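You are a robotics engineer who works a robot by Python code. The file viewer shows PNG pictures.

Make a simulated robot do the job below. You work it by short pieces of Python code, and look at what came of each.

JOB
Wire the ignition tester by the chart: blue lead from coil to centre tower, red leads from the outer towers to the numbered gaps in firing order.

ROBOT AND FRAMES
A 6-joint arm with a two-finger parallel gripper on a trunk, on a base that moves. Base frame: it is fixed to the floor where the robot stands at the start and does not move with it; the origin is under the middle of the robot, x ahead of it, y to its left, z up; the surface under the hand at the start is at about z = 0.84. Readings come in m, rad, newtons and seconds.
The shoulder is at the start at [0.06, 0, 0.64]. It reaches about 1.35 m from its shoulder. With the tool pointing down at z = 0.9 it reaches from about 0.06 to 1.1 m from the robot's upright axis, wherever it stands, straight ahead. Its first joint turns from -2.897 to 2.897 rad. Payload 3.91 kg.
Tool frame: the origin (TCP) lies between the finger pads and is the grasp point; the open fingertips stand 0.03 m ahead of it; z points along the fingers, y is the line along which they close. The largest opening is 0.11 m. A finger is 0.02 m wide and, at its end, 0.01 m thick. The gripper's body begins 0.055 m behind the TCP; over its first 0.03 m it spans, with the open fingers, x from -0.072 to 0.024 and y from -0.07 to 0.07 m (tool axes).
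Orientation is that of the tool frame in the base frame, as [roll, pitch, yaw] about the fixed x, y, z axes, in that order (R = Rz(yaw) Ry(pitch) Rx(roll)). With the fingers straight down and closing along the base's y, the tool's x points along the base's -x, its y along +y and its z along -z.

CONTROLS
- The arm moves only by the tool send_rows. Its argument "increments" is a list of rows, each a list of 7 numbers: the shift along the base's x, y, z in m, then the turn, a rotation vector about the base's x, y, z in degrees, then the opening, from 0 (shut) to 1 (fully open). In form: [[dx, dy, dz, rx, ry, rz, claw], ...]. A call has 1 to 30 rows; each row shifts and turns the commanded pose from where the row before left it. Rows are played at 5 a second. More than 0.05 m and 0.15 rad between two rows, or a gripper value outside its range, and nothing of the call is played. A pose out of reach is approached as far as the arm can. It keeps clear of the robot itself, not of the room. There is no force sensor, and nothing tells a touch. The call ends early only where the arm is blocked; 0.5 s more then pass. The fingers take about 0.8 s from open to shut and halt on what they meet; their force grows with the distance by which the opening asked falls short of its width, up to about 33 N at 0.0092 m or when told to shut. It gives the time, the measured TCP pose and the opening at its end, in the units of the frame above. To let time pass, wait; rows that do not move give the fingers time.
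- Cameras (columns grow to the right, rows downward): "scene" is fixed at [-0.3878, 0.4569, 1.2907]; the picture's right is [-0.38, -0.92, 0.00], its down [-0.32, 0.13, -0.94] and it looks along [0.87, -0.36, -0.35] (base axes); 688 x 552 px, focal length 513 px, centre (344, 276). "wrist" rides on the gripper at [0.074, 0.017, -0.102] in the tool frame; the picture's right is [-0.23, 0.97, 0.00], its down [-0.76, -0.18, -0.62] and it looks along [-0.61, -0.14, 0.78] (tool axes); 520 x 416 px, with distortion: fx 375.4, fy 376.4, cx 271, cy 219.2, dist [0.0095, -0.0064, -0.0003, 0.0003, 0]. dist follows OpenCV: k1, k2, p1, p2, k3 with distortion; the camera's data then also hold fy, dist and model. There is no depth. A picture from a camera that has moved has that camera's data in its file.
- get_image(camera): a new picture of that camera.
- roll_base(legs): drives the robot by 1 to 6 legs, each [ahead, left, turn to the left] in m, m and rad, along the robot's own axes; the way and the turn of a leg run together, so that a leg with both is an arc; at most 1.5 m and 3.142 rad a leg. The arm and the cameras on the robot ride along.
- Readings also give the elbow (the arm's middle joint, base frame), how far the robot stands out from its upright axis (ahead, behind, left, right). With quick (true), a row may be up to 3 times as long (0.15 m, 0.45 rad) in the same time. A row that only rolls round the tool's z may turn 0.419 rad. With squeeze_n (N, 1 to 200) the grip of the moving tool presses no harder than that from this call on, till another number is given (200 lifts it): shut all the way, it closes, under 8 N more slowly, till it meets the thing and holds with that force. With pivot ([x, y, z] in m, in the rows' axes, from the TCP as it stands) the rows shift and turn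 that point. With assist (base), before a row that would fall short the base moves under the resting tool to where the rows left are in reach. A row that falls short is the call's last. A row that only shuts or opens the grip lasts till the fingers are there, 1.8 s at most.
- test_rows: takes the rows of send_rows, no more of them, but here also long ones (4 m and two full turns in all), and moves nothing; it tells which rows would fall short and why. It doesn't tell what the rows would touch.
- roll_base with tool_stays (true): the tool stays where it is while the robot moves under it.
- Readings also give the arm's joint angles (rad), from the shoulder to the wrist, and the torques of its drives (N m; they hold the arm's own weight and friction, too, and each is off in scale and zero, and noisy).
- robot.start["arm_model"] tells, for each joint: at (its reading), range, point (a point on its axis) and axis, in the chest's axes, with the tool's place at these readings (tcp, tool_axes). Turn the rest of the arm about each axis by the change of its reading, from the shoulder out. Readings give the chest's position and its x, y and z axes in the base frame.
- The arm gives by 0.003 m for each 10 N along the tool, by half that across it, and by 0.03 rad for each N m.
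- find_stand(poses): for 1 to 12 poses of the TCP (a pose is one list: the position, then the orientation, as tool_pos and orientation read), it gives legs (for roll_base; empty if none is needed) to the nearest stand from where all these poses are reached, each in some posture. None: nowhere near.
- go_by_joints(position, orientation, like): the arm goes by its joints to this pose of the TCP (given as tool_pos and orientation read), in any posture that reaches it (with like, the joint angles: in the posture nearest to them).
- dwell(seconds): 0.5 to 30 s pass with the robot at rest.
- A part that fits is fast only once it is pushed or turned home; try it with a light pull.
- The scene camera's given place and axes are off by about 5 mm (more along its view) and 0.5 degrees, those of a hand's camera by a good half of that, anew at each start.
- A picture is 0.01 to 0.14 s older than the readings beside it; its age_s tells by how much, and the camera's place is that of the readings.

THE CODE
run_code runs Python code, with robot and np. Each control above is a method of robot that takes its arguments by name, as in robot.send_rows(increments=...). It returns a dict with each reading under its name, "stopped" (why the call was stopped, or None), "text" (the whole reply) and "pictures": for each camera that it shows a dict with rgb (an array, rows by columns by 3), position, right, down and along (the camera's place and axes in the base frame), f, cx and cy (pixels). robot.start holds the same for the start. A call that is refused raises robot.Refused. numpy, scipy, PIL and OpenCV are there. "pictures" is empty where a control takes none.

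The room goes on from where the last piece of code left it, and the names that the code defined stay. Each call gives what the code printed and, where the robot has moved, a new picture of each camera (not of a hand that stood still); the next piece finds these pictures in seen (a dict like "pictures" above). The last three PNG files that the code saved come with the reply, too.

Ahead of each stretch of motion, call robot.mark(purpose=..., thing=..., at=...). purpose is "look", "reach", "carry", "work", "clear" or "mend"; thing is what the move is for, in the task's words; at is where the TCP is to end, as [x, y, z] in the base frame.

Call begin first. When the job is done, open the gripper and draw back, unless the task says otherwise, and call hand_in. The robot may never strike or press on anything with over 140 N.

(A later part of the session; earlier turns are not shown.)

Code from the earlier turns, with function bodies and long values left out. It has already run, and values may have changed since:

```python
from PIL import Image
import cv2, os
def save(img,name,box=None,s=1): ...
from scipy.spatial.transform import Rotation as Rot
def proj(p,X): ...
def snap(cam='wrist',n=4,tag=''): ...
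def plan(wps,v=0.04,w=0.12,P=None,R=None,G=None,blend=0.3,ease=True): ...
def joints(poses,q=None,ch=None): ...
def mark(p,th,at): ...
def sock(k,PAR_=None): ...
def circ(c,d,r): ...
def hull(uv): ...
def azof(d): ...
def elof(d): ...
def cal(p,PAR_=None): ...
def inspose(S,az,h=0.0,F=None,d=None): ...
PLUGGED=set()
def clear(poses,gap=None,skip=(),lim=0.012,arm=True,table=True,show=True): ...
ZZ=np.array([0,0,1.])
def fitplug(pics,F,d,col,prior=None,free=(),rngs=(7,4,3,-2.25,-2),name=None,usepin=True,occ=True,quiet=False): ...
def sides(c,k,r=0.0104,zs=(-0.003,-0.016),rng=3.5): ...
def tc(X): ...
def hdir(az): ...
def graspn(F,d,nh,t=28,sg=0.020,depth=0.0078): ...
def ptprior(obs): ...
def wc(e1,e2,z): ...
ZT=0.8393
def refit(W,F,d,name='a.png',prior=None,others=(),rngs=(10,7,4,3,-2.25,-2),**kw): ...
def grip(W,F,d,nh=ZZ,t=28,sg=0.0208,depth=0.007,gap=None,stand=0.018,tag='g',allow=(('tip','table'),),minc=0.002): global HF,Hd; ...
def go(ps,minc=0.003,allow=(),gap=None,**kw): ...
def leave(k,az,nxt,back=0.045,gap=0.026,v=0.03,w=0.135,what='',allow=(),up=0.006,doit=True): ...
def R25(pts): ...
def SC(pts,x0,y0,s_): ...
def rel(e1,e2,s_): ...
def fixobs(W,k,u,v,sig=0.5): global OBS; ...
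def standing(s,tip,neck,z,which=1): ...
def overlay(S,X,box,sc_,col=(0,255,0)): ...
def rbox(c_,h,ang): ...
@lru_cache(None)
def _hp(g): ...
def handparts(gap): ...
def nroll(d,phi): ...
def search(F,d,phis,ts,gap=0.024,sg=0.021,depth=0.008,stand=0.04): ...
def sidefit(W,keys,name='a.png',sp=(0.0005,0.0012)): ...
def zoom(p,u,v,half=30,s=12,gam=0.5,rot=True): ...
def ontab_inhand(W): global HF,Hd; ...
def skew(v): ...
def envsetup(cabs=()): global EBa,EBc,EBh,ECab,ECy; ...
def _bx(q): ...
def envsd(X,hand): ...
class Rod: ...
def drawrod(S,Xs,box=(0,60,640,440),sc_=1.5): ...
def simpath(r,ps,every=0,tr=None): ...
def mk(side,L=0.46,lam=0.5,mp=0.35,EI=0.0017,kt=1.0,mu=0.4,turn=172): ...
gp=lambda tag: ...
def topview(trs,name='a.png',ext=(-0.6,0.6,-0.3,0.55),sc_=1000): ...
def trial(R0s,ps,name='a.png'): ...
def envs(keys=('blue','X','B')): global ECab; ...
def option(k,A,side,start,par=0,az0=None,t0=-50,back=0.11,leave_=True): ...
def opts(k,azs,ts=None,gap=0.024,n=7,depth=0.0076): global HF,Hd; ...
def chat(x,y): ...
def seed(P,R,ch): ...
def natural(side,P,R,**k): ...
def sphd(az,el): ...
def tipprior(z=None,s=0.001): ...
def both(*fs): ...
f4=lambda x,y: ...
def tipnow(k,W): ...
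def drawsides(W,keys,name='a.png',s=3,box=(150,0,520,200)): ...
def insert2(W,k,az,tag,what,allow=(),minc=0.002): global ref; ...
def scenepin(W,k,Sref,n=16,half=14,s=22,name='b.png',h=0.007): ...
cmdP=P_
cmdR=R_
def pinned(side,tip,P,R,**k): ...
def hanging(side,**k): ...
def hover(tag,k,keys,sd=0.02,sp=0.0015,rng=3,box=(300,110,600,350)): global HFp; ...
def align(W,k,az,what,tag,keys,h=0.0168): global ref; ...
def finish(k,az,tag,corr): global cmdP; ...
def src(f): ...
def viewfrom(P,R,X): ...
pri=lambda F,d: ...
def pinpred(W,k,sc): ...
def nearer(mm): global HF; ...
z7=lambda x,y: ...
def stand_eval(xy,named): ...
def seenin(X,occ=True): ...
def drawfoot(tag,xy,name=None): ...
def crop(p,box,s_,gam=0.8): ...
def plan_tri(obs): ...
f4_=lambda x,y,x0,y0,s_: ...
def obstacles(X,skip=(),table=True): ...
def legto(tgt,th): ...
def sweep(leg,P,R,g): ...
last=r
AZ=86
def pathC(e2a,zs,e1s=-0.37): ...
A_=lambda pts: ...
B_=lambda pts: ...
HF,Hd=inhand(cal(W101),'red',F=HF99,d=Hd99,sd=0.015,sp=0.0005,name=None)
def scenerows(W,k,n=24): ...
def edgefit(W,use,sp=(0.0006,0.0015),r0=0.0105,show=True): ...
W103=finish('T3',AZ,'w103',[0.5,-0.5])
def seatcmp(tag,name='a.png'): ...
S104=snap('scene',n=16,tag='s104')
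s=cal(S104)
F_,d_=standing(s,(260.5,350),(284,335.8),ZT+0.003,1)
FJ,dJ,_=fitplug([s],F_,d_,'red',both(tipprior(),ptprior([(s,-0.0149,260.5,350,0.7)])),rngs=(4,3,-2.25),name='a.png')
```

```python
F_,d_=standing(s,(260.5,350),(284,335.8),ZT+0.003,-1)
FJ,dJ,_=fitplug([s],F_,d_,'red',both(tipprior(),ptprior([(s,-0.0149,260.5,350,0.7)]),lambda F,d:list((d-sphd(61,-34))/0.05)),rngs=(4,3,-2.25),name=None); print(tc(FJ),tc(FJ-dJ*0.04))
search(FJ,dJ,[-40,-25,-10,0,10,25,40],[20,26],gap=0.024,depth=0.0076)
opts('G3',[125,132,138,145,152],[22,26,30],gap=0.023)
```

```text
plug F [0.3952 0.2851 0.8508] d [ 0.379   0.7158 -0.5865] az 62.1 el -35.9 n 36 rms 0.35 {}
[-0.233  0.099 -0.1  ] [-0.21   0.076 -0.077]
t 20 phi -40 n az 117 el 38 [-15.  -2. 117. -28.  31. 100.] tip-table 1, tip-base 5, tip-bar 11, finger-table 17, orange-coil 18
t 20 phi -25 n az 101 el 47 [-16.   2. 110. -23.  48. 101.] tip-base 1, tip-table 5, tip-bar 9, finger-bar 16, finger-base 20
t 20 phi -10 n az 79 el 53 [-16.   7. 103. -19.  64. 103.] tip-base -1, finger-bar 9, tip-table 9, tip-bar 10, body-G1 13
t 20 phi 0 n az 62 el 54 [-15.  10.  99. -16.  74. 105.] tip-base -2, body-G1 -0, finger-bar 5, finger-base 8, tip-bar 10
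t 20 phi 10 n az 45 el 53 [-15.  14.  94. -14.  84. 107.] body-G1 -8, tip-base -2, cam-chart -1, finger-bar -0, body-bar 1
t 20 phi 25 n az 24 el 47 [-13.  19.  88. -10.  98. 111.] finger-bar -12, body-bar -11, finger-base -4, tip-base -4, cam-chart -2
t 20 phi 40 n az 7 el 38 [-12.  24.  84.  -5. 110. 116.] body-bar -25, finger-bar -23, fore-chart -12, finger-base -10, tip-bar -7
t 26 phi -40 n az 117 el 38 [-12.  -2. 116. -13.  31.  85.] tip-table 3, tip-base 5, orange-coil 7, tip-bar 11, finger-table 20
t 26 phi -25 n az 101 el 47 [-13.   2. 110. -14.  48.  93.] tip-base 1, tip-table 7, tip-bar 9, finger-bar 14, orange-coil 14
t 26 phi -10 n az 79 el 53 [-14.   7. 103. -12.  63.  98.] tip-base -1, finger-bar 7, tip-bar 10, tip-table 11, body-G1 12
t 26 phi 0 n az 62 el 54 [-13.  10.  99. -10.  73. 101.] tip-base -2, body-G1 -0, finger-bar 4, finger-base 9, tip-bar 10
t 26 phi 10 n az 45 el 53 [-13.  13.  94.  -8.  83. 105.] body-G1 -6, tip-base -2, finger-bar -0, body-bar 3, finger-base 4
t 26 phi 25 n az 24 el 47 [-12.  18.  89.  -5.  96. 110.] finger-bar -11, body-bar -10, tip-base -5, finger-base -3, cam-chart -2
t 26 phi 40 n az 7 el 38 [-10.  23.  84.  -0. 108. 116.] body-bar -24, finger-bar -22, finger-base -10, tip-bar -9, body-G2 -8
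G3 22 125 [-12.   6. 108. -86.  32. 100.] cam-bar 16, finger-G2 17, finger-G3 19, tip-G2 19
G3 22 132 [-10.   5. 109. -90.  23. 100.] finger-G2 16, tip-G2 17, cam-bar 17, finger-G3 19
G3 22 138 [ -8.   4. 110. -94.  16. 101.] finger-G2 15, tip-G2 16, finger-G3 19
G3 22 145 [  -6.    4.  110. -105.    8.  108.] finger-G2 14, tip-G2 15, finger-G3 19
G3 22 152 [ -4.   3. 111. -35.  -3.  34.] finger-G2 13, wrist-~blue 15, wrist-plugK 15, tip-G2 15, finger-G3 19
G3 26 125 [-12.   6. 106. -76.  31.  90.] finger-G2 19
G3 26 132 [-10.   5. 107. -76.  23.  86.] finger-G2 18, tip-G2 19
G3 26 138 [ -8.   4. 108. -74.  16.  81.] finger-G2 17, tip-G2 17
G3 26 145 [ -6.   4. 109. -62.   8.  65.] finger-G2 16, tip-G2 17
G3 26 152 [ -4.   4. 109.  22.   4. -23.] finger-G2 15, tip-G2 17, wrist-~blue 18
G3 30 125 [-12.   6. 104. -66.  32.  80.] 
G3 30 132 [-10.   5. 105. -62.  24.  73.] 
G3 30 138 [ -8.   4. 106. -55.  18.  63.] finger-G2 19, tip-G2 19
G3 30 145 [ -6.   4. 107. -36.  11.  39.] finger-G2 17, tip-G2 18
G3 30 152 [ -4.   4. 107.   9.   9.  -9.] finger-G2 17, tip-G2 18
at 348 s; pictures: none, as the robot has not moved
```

```python
PLUGGED.add('T3')
PHI=-33; TT=23
Pg,Rg,n=graspn(FJ,dJ,nroll(dJ,PHI),TT,0.021,0.0078)
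Pm=cmdP+hdir(92)*0.15+[0,0,0.035]
ps=leave('T3',AZ,[(Pm,Rot.from_rotvec(Rot.from_matrix(Rg@cmdR.T).as_rotvec()*0.15).as_matrix()@cmdR,0.026/0.11),(Pg+n*0.10+[0,0,0.005],Rot.from_rotvec(Rot.from_matrix(Rg@cmdR.T).as_rotvec()*0.8).as_matrix()@cmdR,0.03/0.11),(Pg+n*0.045,Rg,0.03/0.11)],back=0.04,gap=0.0215,up=0.016,v=0.028)
print(len(ps)); clear(ps,lim=0.02); print(np.degrees(joints(ps)[::2]).round(0)); print([tc(p[0]).tolist() for p in ps]); print([round(p[2]*110,1) for p in ps])
print(viewfrom(*ps[-1][:2],np.array([FJ+dJ*0.015,FJ,FJ-dJ*0.04])))
```

```text
16
close: tip-plugT3 -1.3@0, tip-T3 1.8@0, tip-plugT2 1.9@1, tip-T2 2.1@1, orange-~blue 4.0@0, cam-bar 4.7@0, cam-G1 5.4@2, finger-plugT2 6.1@1, tip-plugT4 6.6@1, finger-plugT3 8.2@0, orange-~B 12.2@0, tip-T4 13.2@1, body-~blue 15.6@0, finger-T2 17.4@1, finger-~B 18.2@1, body-plugK 18.5@0, finger-T3 19.0@0, tip-~B 19.2@1
[[-11.  11. 100. -72.  65. 104.]
 [-12.  10. 101. -72.  66. 104.]
 [-14.   9. 101. -71.  68. 103.]
 [-18.   7. 102. -66.  70. 104.]
 [-21.   4. 102. -62.  72. 104.]
 [-23.   1. 105. -51.  66. 106.]
 [-24.  -3. 109. -38.  58. 106.]
 [-20.  -4. 112. -27.  48. 102.]]
[[-0.051, 0.037, 0.023], [-0.051, 0.037, 0.023], [-0.064, 0.041, 0.028], [-0.076, 0.046, 0.034], [-0.089, 0.05, 0.039], [-0.115, 0.056, 0.044], [-0.141, 0.061, 0.049], [-0.167, 0.067, 0.054], [-0.193, 0.072, 0.057], [-0.217, 0.074, 0.05], [-0.241, 0.076, 0.037], [-0.265, 0.077, 0.025], [-0.289, 0.079, 0.013], [-0.301, 0.08, -0.002], [-0.288, 0.081, -0.02], [-0.269, 0.082, -0.04]]
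[0, 21.5, 21.5, 21.5, 21.5, 22.6, 23.7, 24.8, 25.8, 26.7, 27.6, 28.4, 29.3, 30.0, 30.0, 30.0]
[[269. 103.]
 [275. 133.]
 [290. 208.]]
at 348 s; pictures: none, as the robot has not moved
```

```python
part=lambda R0_,R1_,a:Rot.from_rotvec(Rot.from_matrix(R1_@R0_.T).as_rotvec()*a).as_matrix()@R0_
ps=leave('T3',AZ,[(Pm,part(cmdR,Rg,0.15),0.026/0.11),(Pg+n*0.055+[0,0,0.03],part(cmdR,Rg,0.72),0.03/0.11),(Pg+n*0.042,Rg,0.03/0.11)],back=0.04,gap=0.0215,up=0.016,v=0.028)
b=clear(ps[5:],lim=0.03)
mark('clear','red lead in the tower for gap 3',ps[4][0]); go(ps[:5],allow=[('tip','plugT3'),('tip','T3')],minc=0.0015)
mark('reach','free plug of the red lead for gap 3',Pg); go(ps[5:])
W105=snap(tag='w105'); S105=snap('scene',n=12,tag='s105')
Image.fromarray(crop(W105,(0,0,520,340),2.5,0.9)).save('b.png'); save(S105['rgb'],'c.png',(200,110,480,400),4)
```

```text
close: 
close: tip-plugT3 -1.3@0, tip-T3 1.8@0, tip-plugT2 1.9@1, tip-T2 2.1@1, orange-~blue 4.0@0, cam-bar 4.7@0, cam-G1 5.4@2, finger-plugT2 6.1@1, tip-plugT4 6.6@1, finger-plugT3 8.2@0
t 349.6 stopped None pos [0.3884 0.1324 0.9911] err mm [-0.1 -0.6  1.2] rot err deg [ 0.15 -0.33 -0.15] gap 0.0215 q [-14.   9. 100. -71.  68. 103.]
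close: 
t 352.2 stopped None pos [0.371  0.3131 0.9114] err mm [ 1.  -0.3  2.6] rot err deg [-0.08 -0.09 -0.26] gap 0.0295 q [-17.  -3. 113. -20.  43.  97.]
at 352 s; pictures: scene, wrist, b.png, c.png
```

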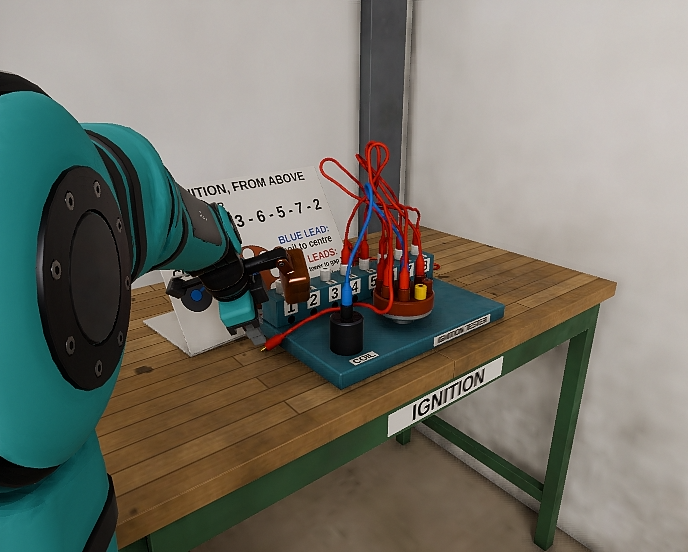

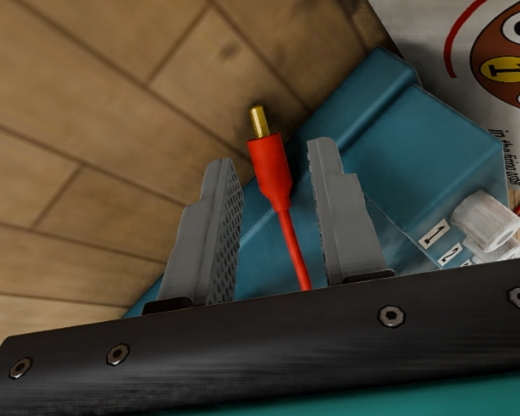

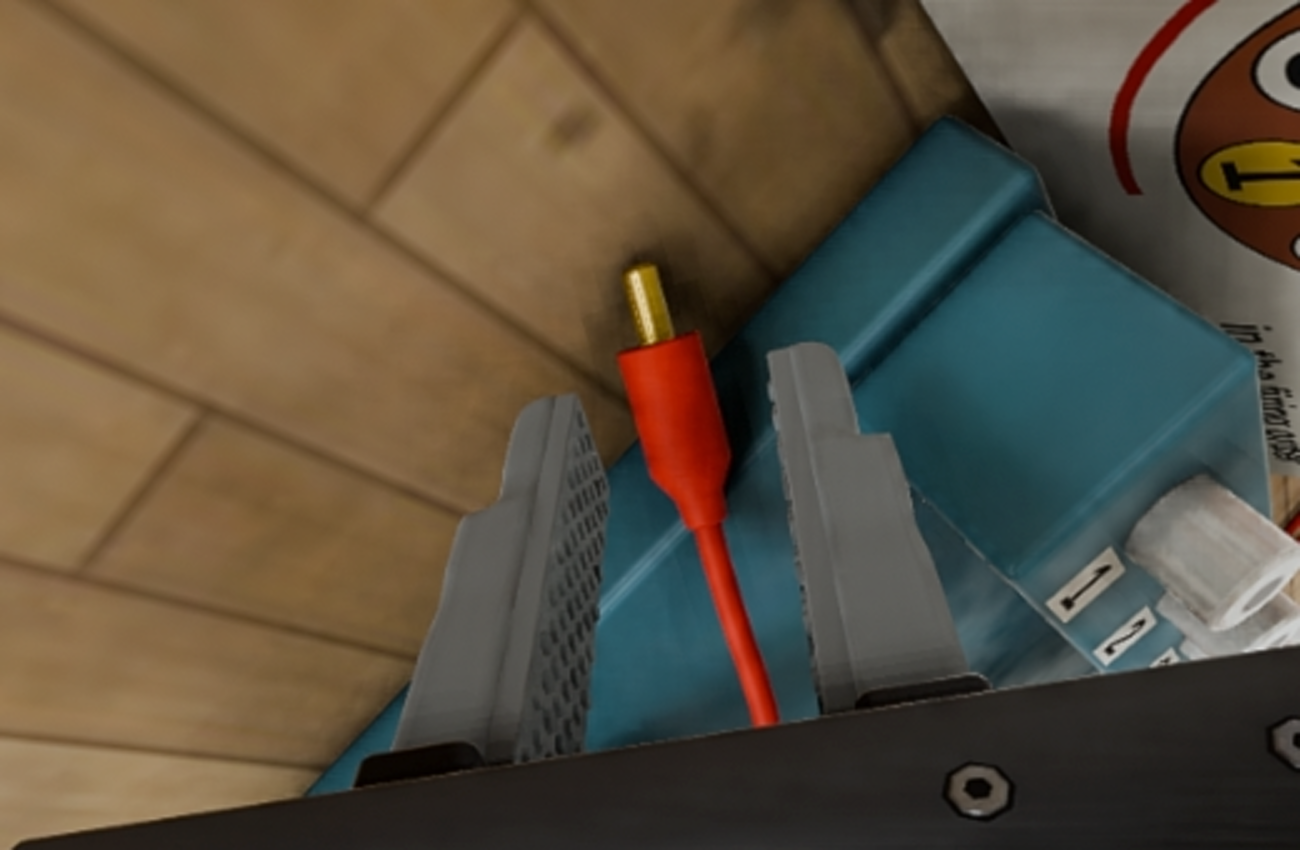

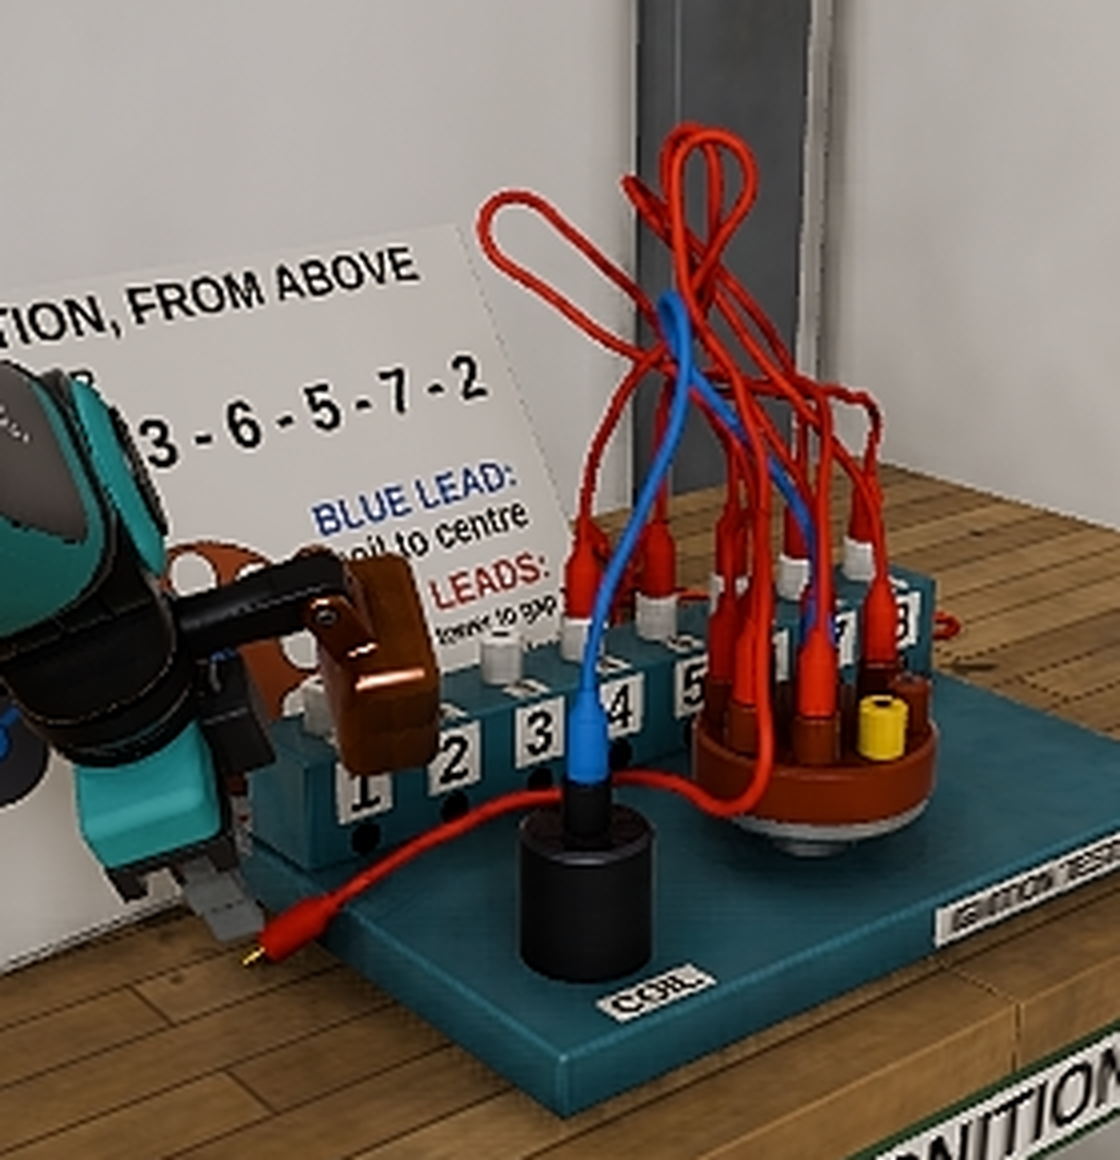

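```python
FJ,dJ=refit(W105,FJ,dJ,prior=tipprior(s=0.0007),others=(S105,),name='a.png'); print(tc(FJ),tc(FJ-dJ*0.04))
c=cal(W105); im=crop(W105,(100,0,520,330),3,0.9)
for A,B in [((-0.205,-0.076,ZT),(-0.205,0.168,ZT)),((-0.205,-0.076,0.871),(-0.205,0.168,0.871)),((-0.205,0.168,ZT),(-0.205,0.168,0.871)),((-0.198,0.108,0.871),(-0.198,0.108,0.923)),((-0.198,0.16,0.923),(-0.198,0.108,0.923))]:
    L=wc(*A)+np.linspace(0,1,20)[:,None]*(wc(*B)-wc(*A)); cv2.polylines(im,[np.round((proj(c,L)-[100,0]+0.5)*3-0.5).astype(np.int32)],False,(0,255,0),1,cv2.LINE_AA)
Image.fromarray(im).save('b.png')
search(FJ,dJ,[-42,-36,-30,-24],[23,26],gap=0.0235,depth=0.0078)
```

```text
plug F [0.3902 0.2847 0.852 ] d [ 0.3512  0.6604 -0.6637] az 62.0 el -41.6 n 225 rms 0.30 {}
[-0.234  0.094 -0.099] [-0.212  0.073 -0.072]
t 23 phi -42 n az 116 el 34 [-15.  -2. 118. -31.  31.  99.] tip-table 4, tip-base 8, tip-bar 15, orange-coil 18, finger-table 20
t 23 phi -36 n az 110 el 37 [-16.  -1. 115. -29.  38.  99.] tip-table 5, tip-base 6, tip-bar 14
t 23 phi -30 n az 103 el 40 [-16.   1. 112. -27.  45. 100.] tip-base 4, tip-table 6, tip-bar 13
t 23 phi -24 n az 96 el 43 [-17.   3. 110. -25.  51. 102.] tip-base 3, tip-table 8, tip-bar 12, finger-bar 19
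t 26 phi -42 n az 116 el 34 [-14.  -2. 117. -24.  31.  91.] tip-table 4, tip-base 8, orange-coil 13, tip-bar 15
t 26 phi -36 n az 110 el 37 [-15.  -1. 115. -23.  38.  94.] tip-table 6, tip-base 6, tip-bar 14, orange-coil 16
t 26 phi -30 n az 103 el 40 [-15.   1. 112. -22.  44.  96.] tip-base 4, tip-table 7, tip-bar 13
t 26 phi -24 n az 96 el 43 [-15.   2. 109. -21.  51.  98.] tip-base 3, tip-table 9, tip-bar 12, finger-bar 18
at 352 s; pictures: a.png, b.png
```

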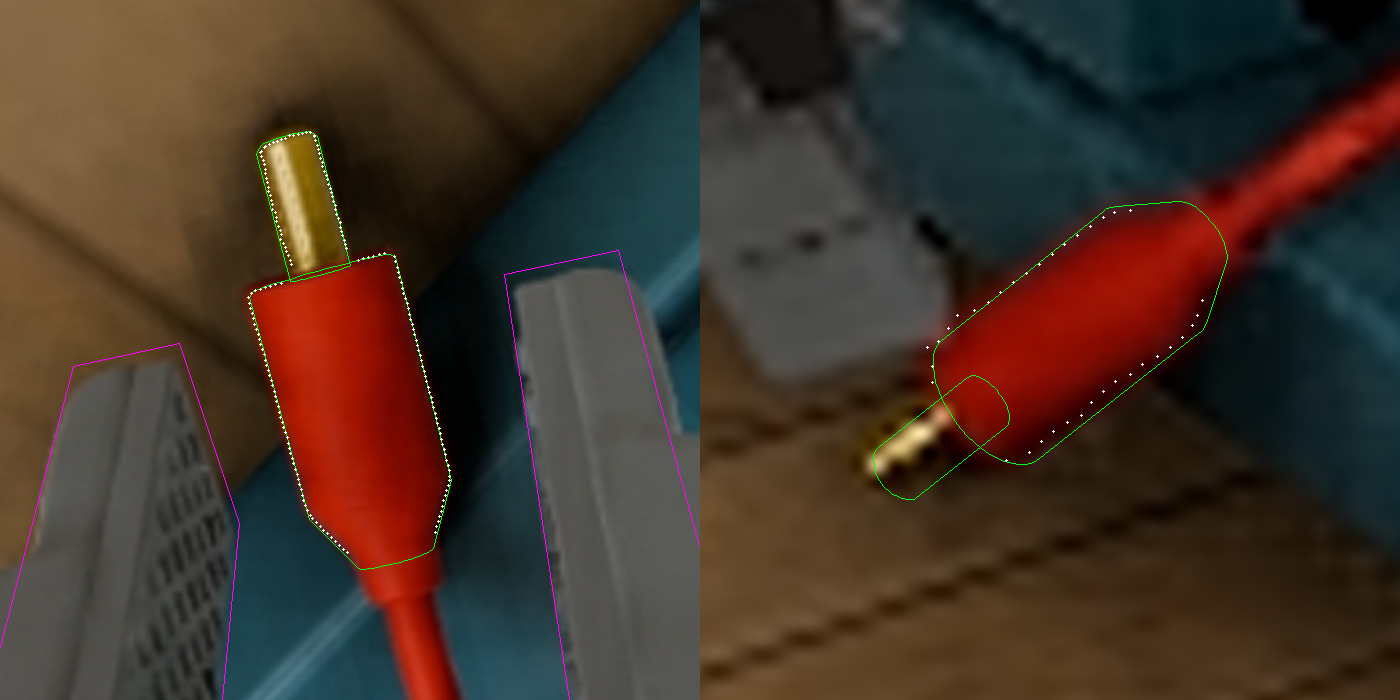

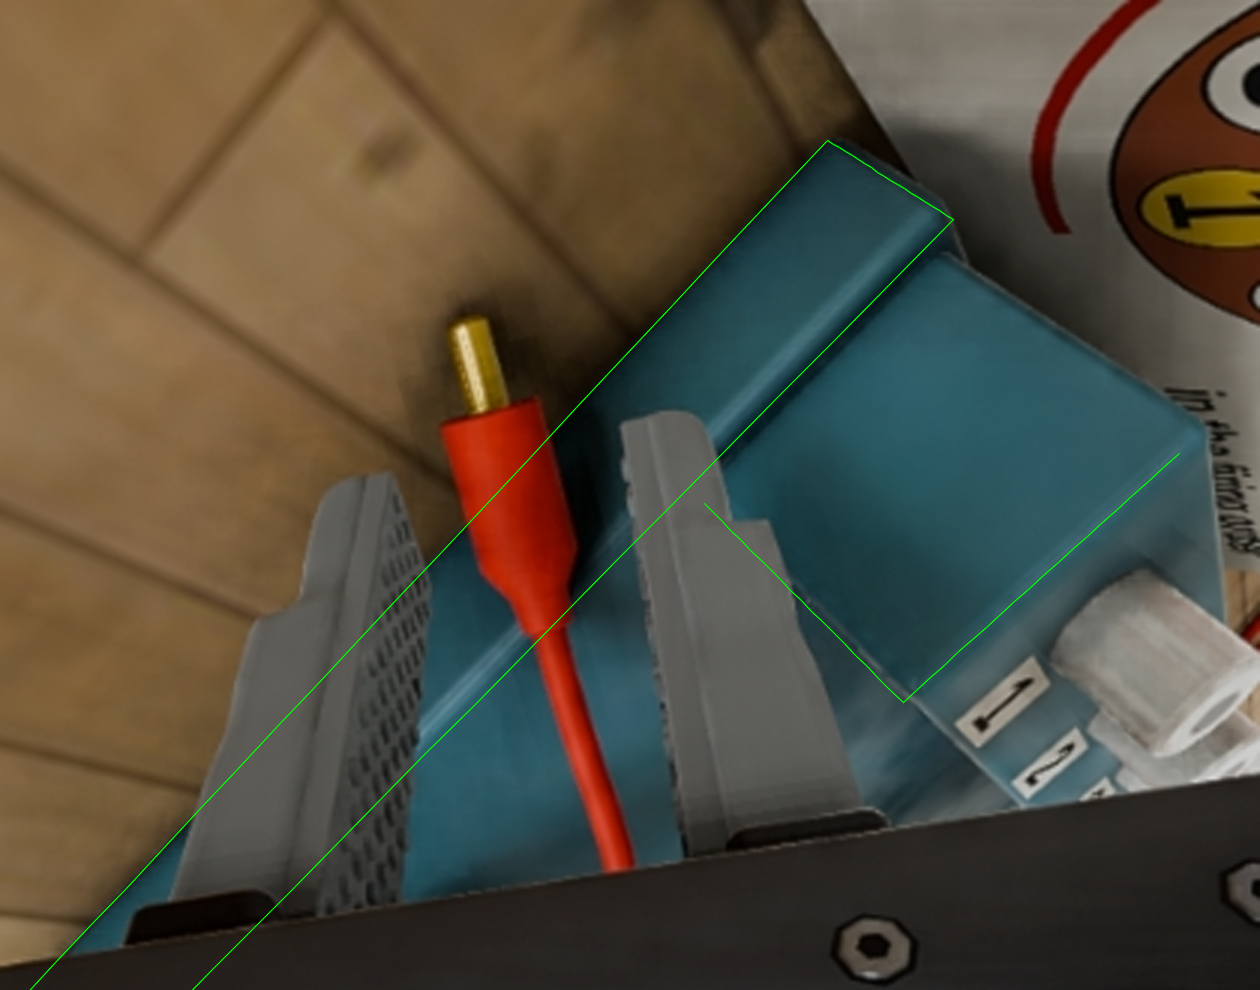

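```python
s=cal(S105); save(S105['rgb'],'b.png',(255,325,300,360),24)
Fa,da=refit(W105,FJ,dJ,prior=both(tipprior(s=0.0015),ptprior([(s,-0.0149,261.1,349.9,0.12),(s,0.04,282.6,336.1,0.12)])),others=(S105,),name='a.png',rngs=(4,3,-2.25,-2)); print(tc(Fa),tc(Fa-da*0.04),(Fa+da*0.0149)[2]-ZT, (Fa-FJ)*1000)
```

```text
plug F [0.3936 0.2859 0.8503] d [ 0.4934  0.6073 -0.6227] az 50.9 el -38.5 n 113 rms 0.45 {}
[-0.234  0.098 -0.101] [-0.216  0.072 -0.076] 0.0017288758000456594 [ 3.385   1.1946 -1.7394]
at 352 s; pictures: b.png, a.png
```

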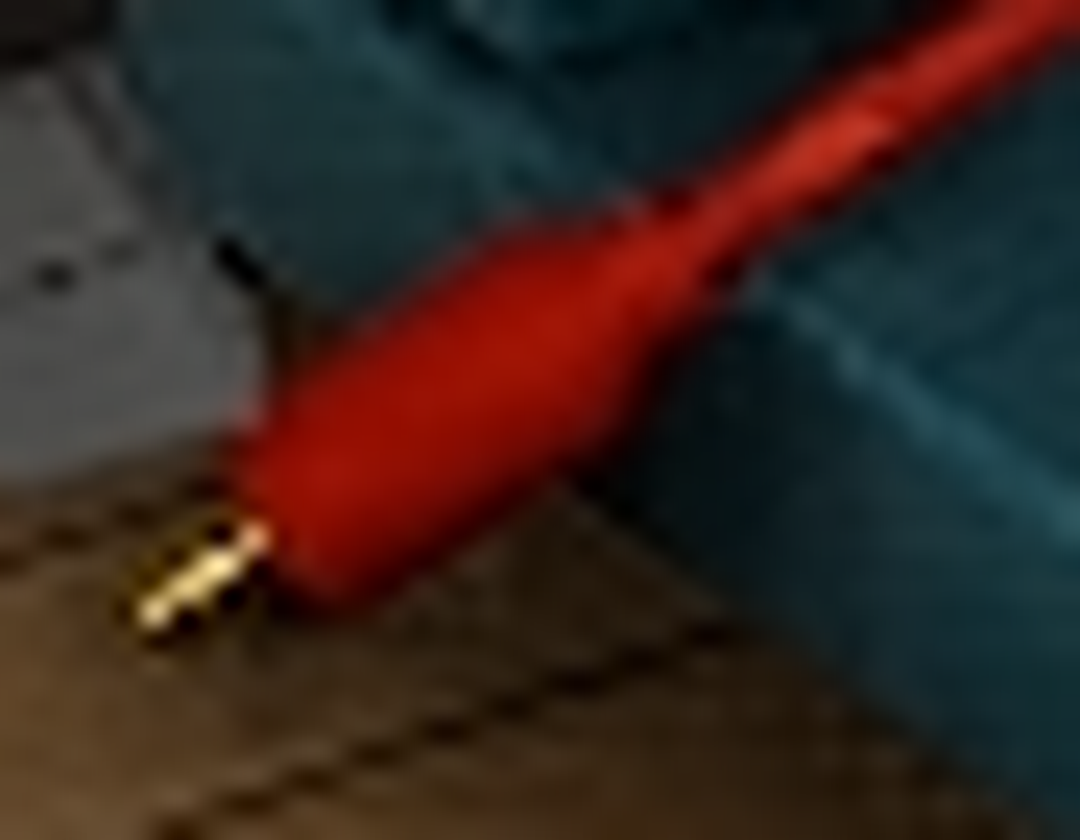

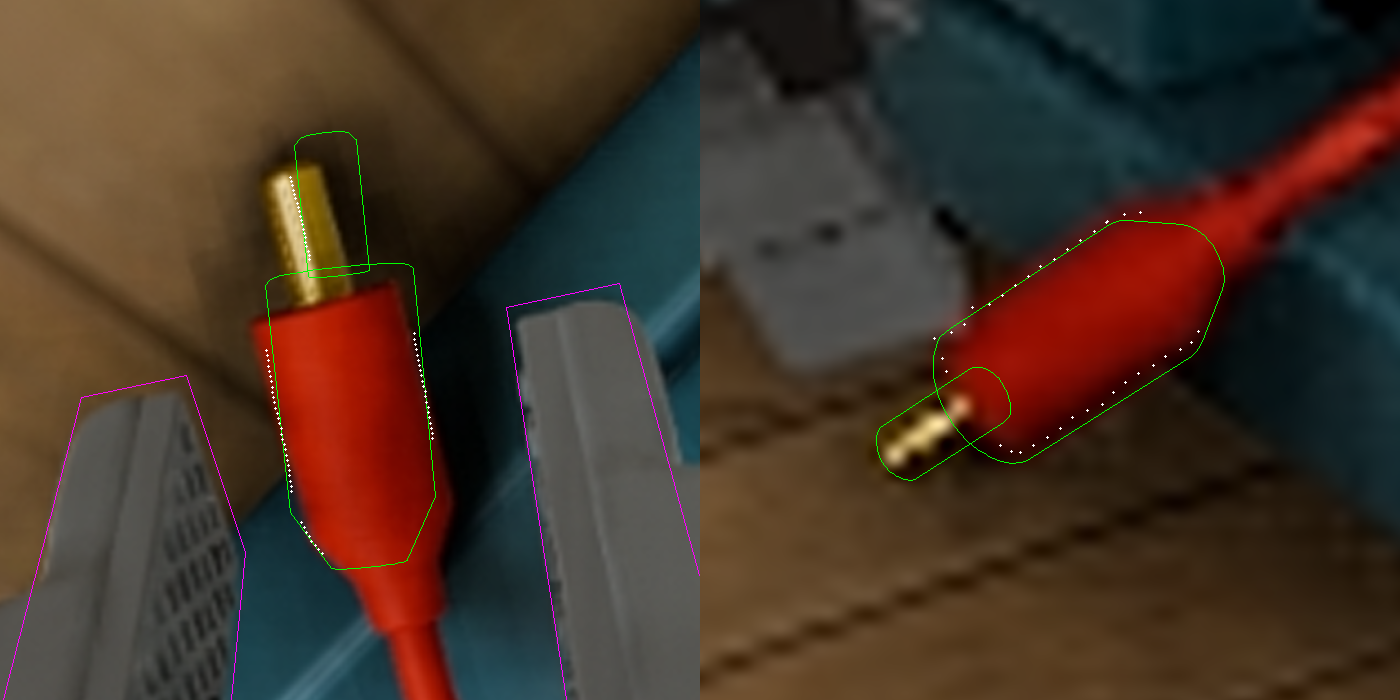

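```python
def slopeprior(s,a,b,sg=0.02):
    t=np.array(b,float)-a; t/=np.linalg.norm(t)
    def f(F,d):
        uv=proj(s,[F+d*0.0149,F-d*0.04]); e=uv[1]-uv[0]; e/=np.linalg.norm(e); return [(e[0]*t[1]-e[1]*t[0])/sg]
    return f
for sg in (0.02,0.005):
    Fa,da=refit(W105,FJ,dJ,prior=both(tipprior(s=0.0007),slopeprior(s,(261.1,349.9),(283.3,335.6),sg)),name='a.png',rngs=(4,3,-2.25,-2)); print(tc(Fa),tc(Fa-da*0.04),(Fa+da*0.0149)[2]-ZT, (Fa-FJ)*1000, proj(s,[Fa+da*0.0149,Fa-da*0.04]).round(1).tolist())
search(Fa,da,[-40,-34,-28],[23,25],gap=0.0235,depth=0.008)
```

```text
plug F [0.3903 0.2838 0.8513] d [ 0.3401  0.73   -0.5928] az 65.0 el -36.4 n 186 rms 0.26 {}
[-0.233  0.094 -0.1  ] [-0.209  0.073 -0.076] 0.003140042724860126 [ 0.137  -0.8696 -0.773 ] [[261.9, 350.7], [286.1, 334.7]]
plug F [0.3903 0.2838 0.8513] d [ 0.3387  0.738  -0.5837] az 65.3 el -35.7 n 186 rms 0.27 {}
[-0.233  0.094 -0.1  ] [-0.208  0.073 -0.076] 0.003301467806299252 [ 0.1261 -0.8736 -0.7478] [[261.8, 350.6], [286.2, 334.8]]
t 23 phi -40 n az 121 el 38 [-13.  -2. 117. -16.  30.  85.] tip-table 2, tip-base 5, orange-coil 6, tip-bar 13, finger-table 19
t 23 phi -34 n az 114 el 42 [-13.  -1. 115. -16.  37.  88.] tip-table 3, tip-base 3, orange-coil 9, tip-bar 12
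t 23 phi -28 n az 108 el 46 [-14.   1. 112. -16.  43.  91.] tip-base 2, tip-table 5, tip-bar 11, orange-coil 11, finger-bar 18
t 25 phi -40 n az 121 el 38 [-12.  -2. 117. -11.  30.  80.] orange-coil 2, tip-table 2, tip-base 5, tip-bar 13, orange-plugK 19
t 25 phi -34 n az 114 el 42 [-12.  -1. 114. -12.  37.  84.] tip-base 3, tip-table 4, orange-coil 5, tip-bar 12, orange-plugK 20
t 25 phi -28 n az 108 el 46 [-13.   1. 112. -13.  44.  88.] tip-base 2, tip-table 6, orange-coil 8, tip-bar 11, finger-bar 18
at 352 s; pictures: a.png
```

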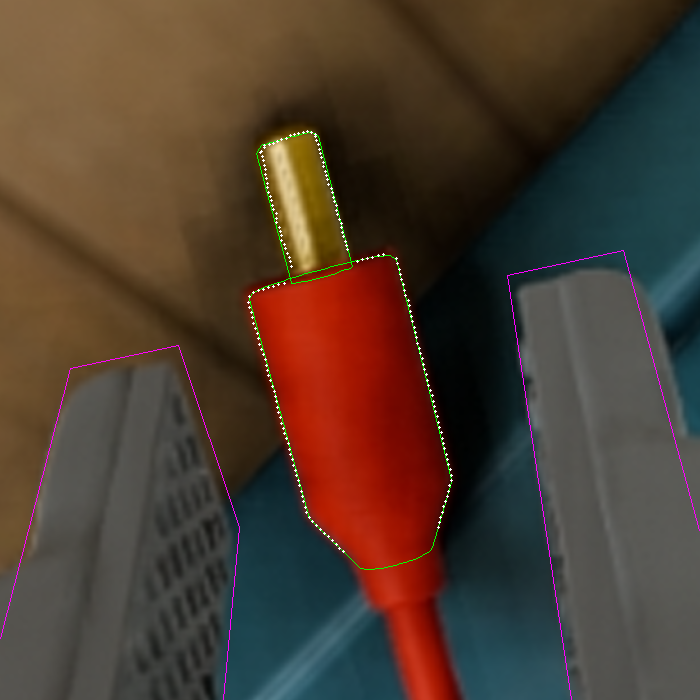

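```python
FJ,dJ=Fa,da
W106=grip(W105,FJ,dJ,nh=nroll(dJ,-33),t=23,sg=0.0212,depth=0.008,gap=0.0235,tag='w106',allow=(('tip','table'),('tip','base')))
print(last['finger_gap'])
```

```text
sync [ 0.7 -0.8  2.9] [-0.06 -0.09 -0.28]
close: tip-base 3.1@5, tip-table 3.8@5, orange-coil 9.2@4, tip-bar 11.7@5
t 353.8 stopped None pos [0.3743 0.2838 0.8802] err mm [-1.3  1.8 -0.5] rot err deg [0.15 0.24 0.19] gap 0.0154 q [-13.  -1. 114. -16.  38.  88.]
force [-1.8  5.5  3. ]
expect [0.0126 0.     0.0304]
plug F [0.3893 0.2839 0.8503] d [ 0.3621  0.7413 -0.5651] az 64.0 el -34.4 n 115 rms 0.38 {}
in hand F [0.0116 0.0001 0.0314] d [0.9219 0.0328 0.3861] angle 22.7 tip [0.0254 0.0006 0.0371]
0.0154
at 354 s; pictures: scene, wrist, b.png
```

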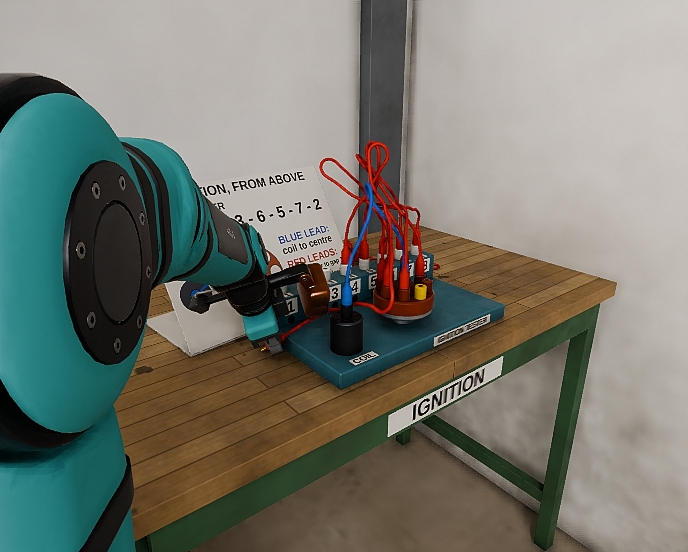

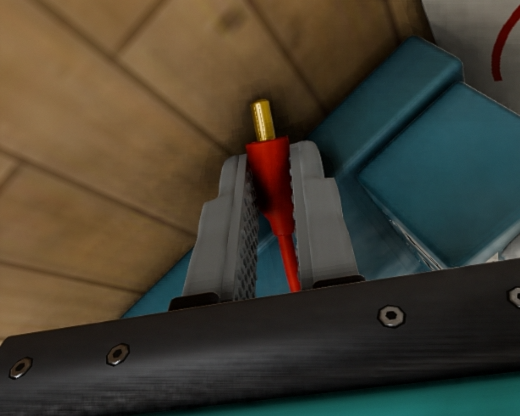

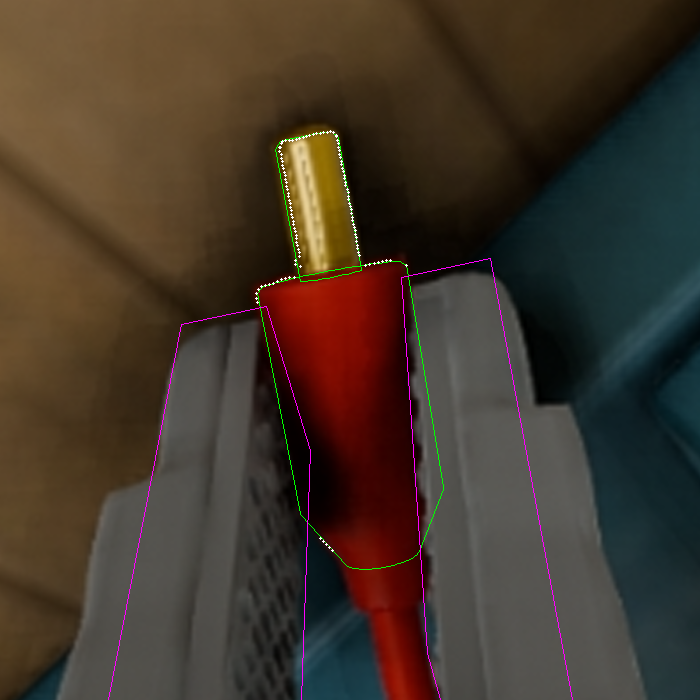

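```python
Hd[1]=0.005; Hd/=np.linalg.norm(Hd); HF106,Hd106=HF.copy(),Hd.copy()
AZ=128; Ph,Rh=inspose(sock('G3'),AZ,0.022); _,_,n=graspn(FJ,dJ,nroll(dJ,-33),23,0.0212,0.008)
Ra=part(cmdR,Rh,0.12); Rb=part(cmdR,Rh,0.72)
wp=[(FJ+n*0.022+[0,0,0.025]-Ra@HF,Ra,0),(wc(-0.225,0.085,0.995)-Rb@HF,Rb,0),(Ph+hdir(AZ)*0.045+[0,0,0.022],Rh,0),(Ph+[0,0,0.008],Rh,0)]
ps=plan(wp,v=0.03,w=0.12)+[(Ph,Rh,0)]; print(len(ps)); clear(ps,lim=0.03); print(np.degrees(joints(ps)[::2]).round(0))
```

```text
15
close: tip-base 12.9@0, tip-table 18.4@0, tip-bar 19.8@0, orange-coil 20.3@0, tip-G3 24.4@14, finger-bar 29.2@0
[[-14.  -1. 114. -19.  39.  89.]
 [-17.  -4. 113. -29.  41.  90.]
 [-19.  -5. 112. -41.  42.  89.]
 [-20.  -6. 112. -52.  42.  88.]
 [-18.  -5. 111. -62.  38.  86.]
 [-15.  -1. 110. -73.  33.  88.]
 [-12.   3. 107. -79.  29.  90.]
 [-12.   5. 106. -81.  28.  92.]]
at 354 s; pictures: none, as the robot has not moved
```

```python
mark('carry','red lead to gap 3',Ph); go(ps)
W107=snap(tag='w107'); S107=snap('scene',n=12,tag='s107')
drawsides(W107,['G3','G2','G4','G5','G6','G7','G8','T3','T4','T2','C'],name='a.png',s=2.5,box=(0,0,520,240)); save(S107['rgb'],'b.png',(200,110,480,400),4)
```

```text
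close: 
t 357.3 stopped None pos [0.4634 0.1623 0.9924] err mm [ 0.7 -1.6 -0.6] rot err deg [0.08 0.09 0.08] gap 0.0154 q [-12.   5. 106. -81.  28.  92.]
at 359 s; pictures: scene, wrist, a.png, b.png
```

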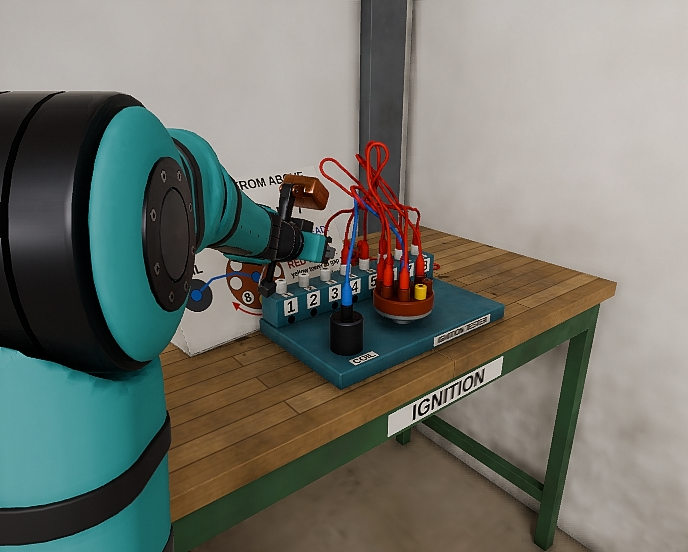

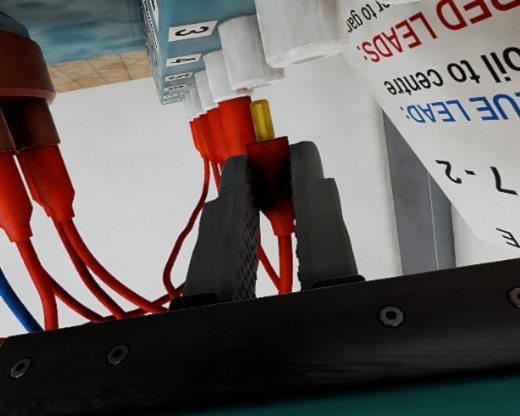

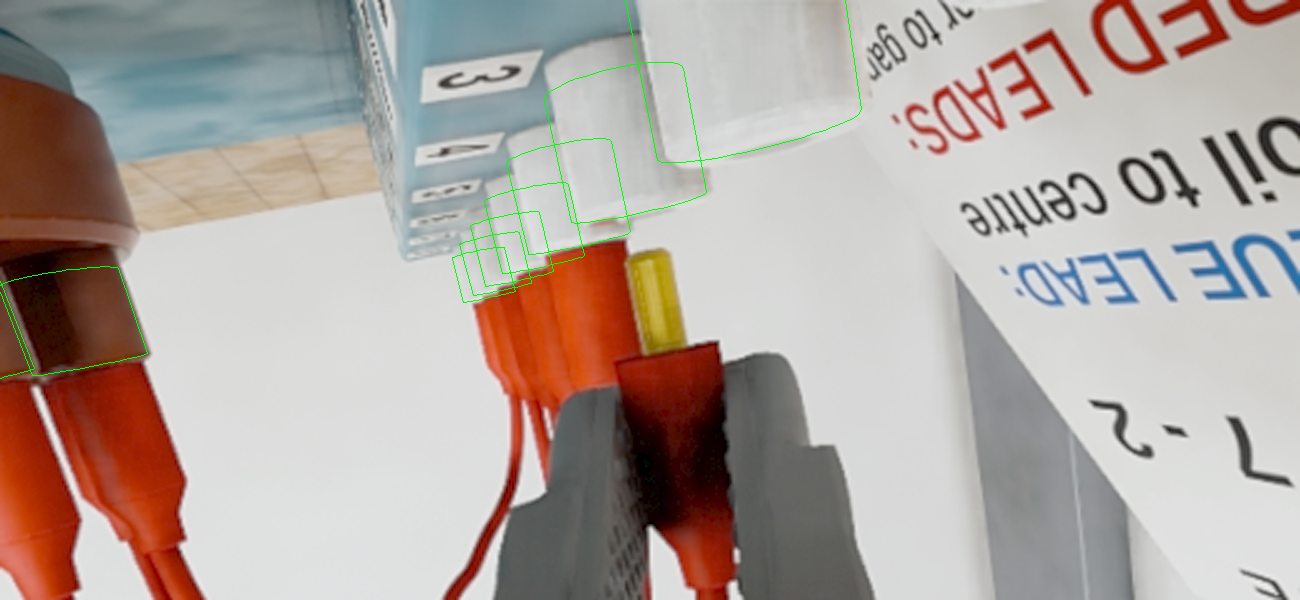

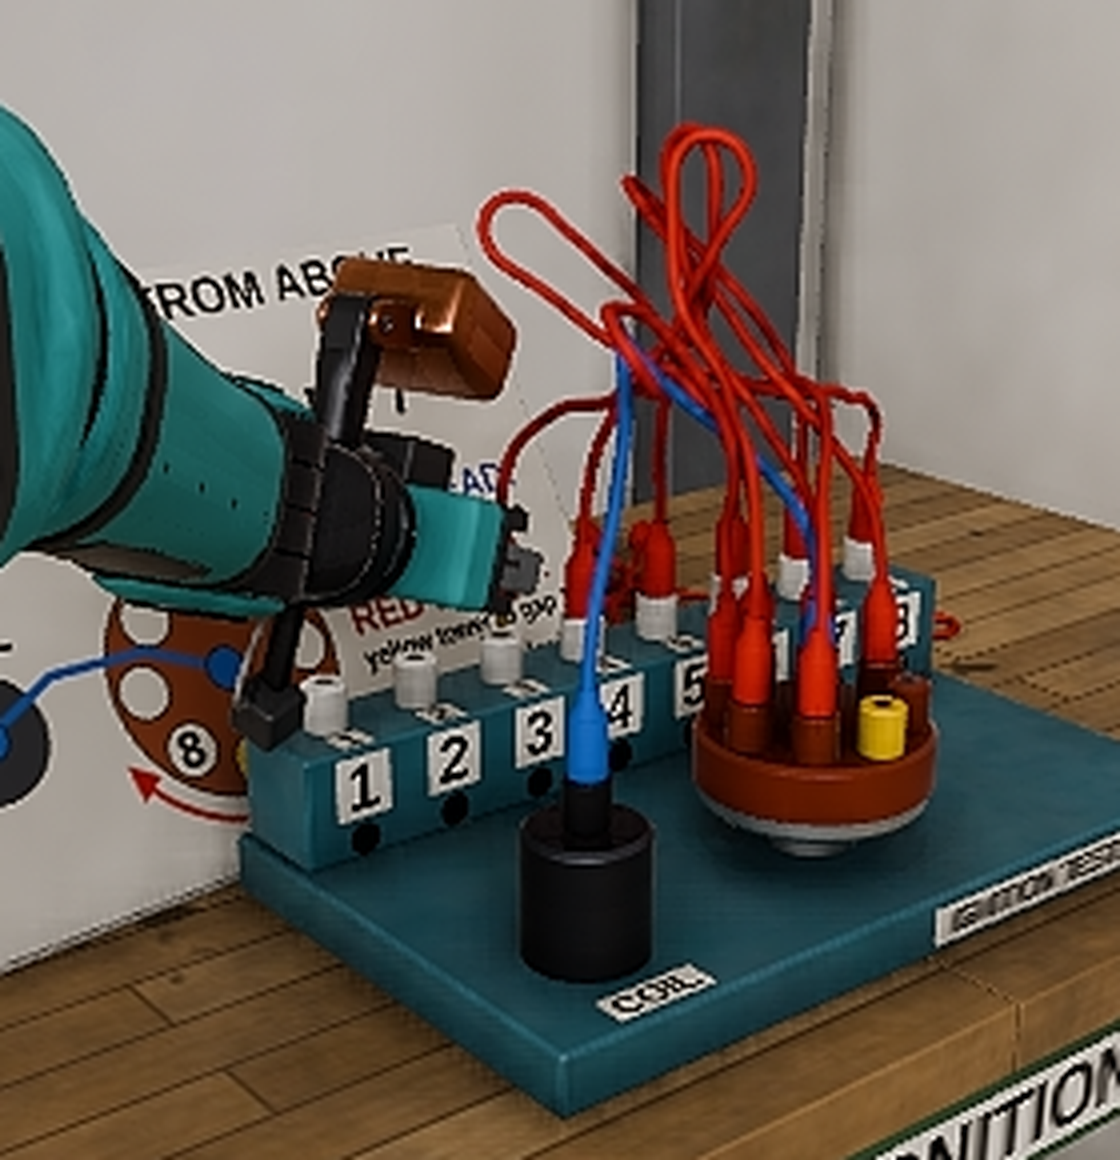

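```python
W107=snap(n=12,tag='w107b')
def enh(p,box,s_,lo=130,hi=235):
    g=np.clip((p['rgb'][box[1]:box[3],box[0]:box[2]].astype(float)-lo)/(hi-lo),0,1)*255
    return cv2.resize(g.astype(np.uint8),None,fx=s_,fy=s_,interpolation=cv2.INTER_CUBIC)
def over(im,c,keys,box,s_,r=0.0105):
    for k in keys:
        X=sock(k); H=hull(proj(c,np.vstack([circ(X-[0,0,0.0012],ZZ,r),circ(X-[0,0,0.018],ZZ,r)]))); cv2.polylines(im,[np.round(((H-box[:2]+0.5)*s_-0.5)*8).astype(np.int32)],True,(0,255,0),1,cv2.LINE_AA,3)
    return im
box=(170,0,370,150); c=cal(W107)
Image.fromarray(np.vstack([enh(W107,box,6,100,220)[:720],over(enh(W107,box,6,100,220),c,['G2','G3','G4'],box,6)[:720]])).save('a.png')
print({k:[None if x is None else (round(float(x[1]),2),int(x[2]),round(float(x[3]),2)) for x in sides(c,k,r=0.0105,rng=5)] for k in['G2','G3','G4','G5','G6','G7','G8','T4','T3']})
```

```text
{'G2': [None, (-4.08, 14, 0.59)], 'G3': [None, (-2.82, 15, 0.34)], 'G4': [None, (-2.23, 16, 0.38)], 'G5': [(0.57, 9, 0.29), (-1.83, 16, 0.49)], 'G6': [(-2.49, 9, 0.08), (-1.45, 6, 0.17)], 'G7': [(3.41, 9, 0.29), (1.61, 9, 0.09)], 'G8': [(-1.33, 10, 0.52), (-2.46, 11, 0.08)], 'T4': [(1.39, 16, 1.15), (-3.81, 10, 0.14)], 'T3': [(2.03, 10, 0.17), None]}
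at 362 s; pictures: a.png
```

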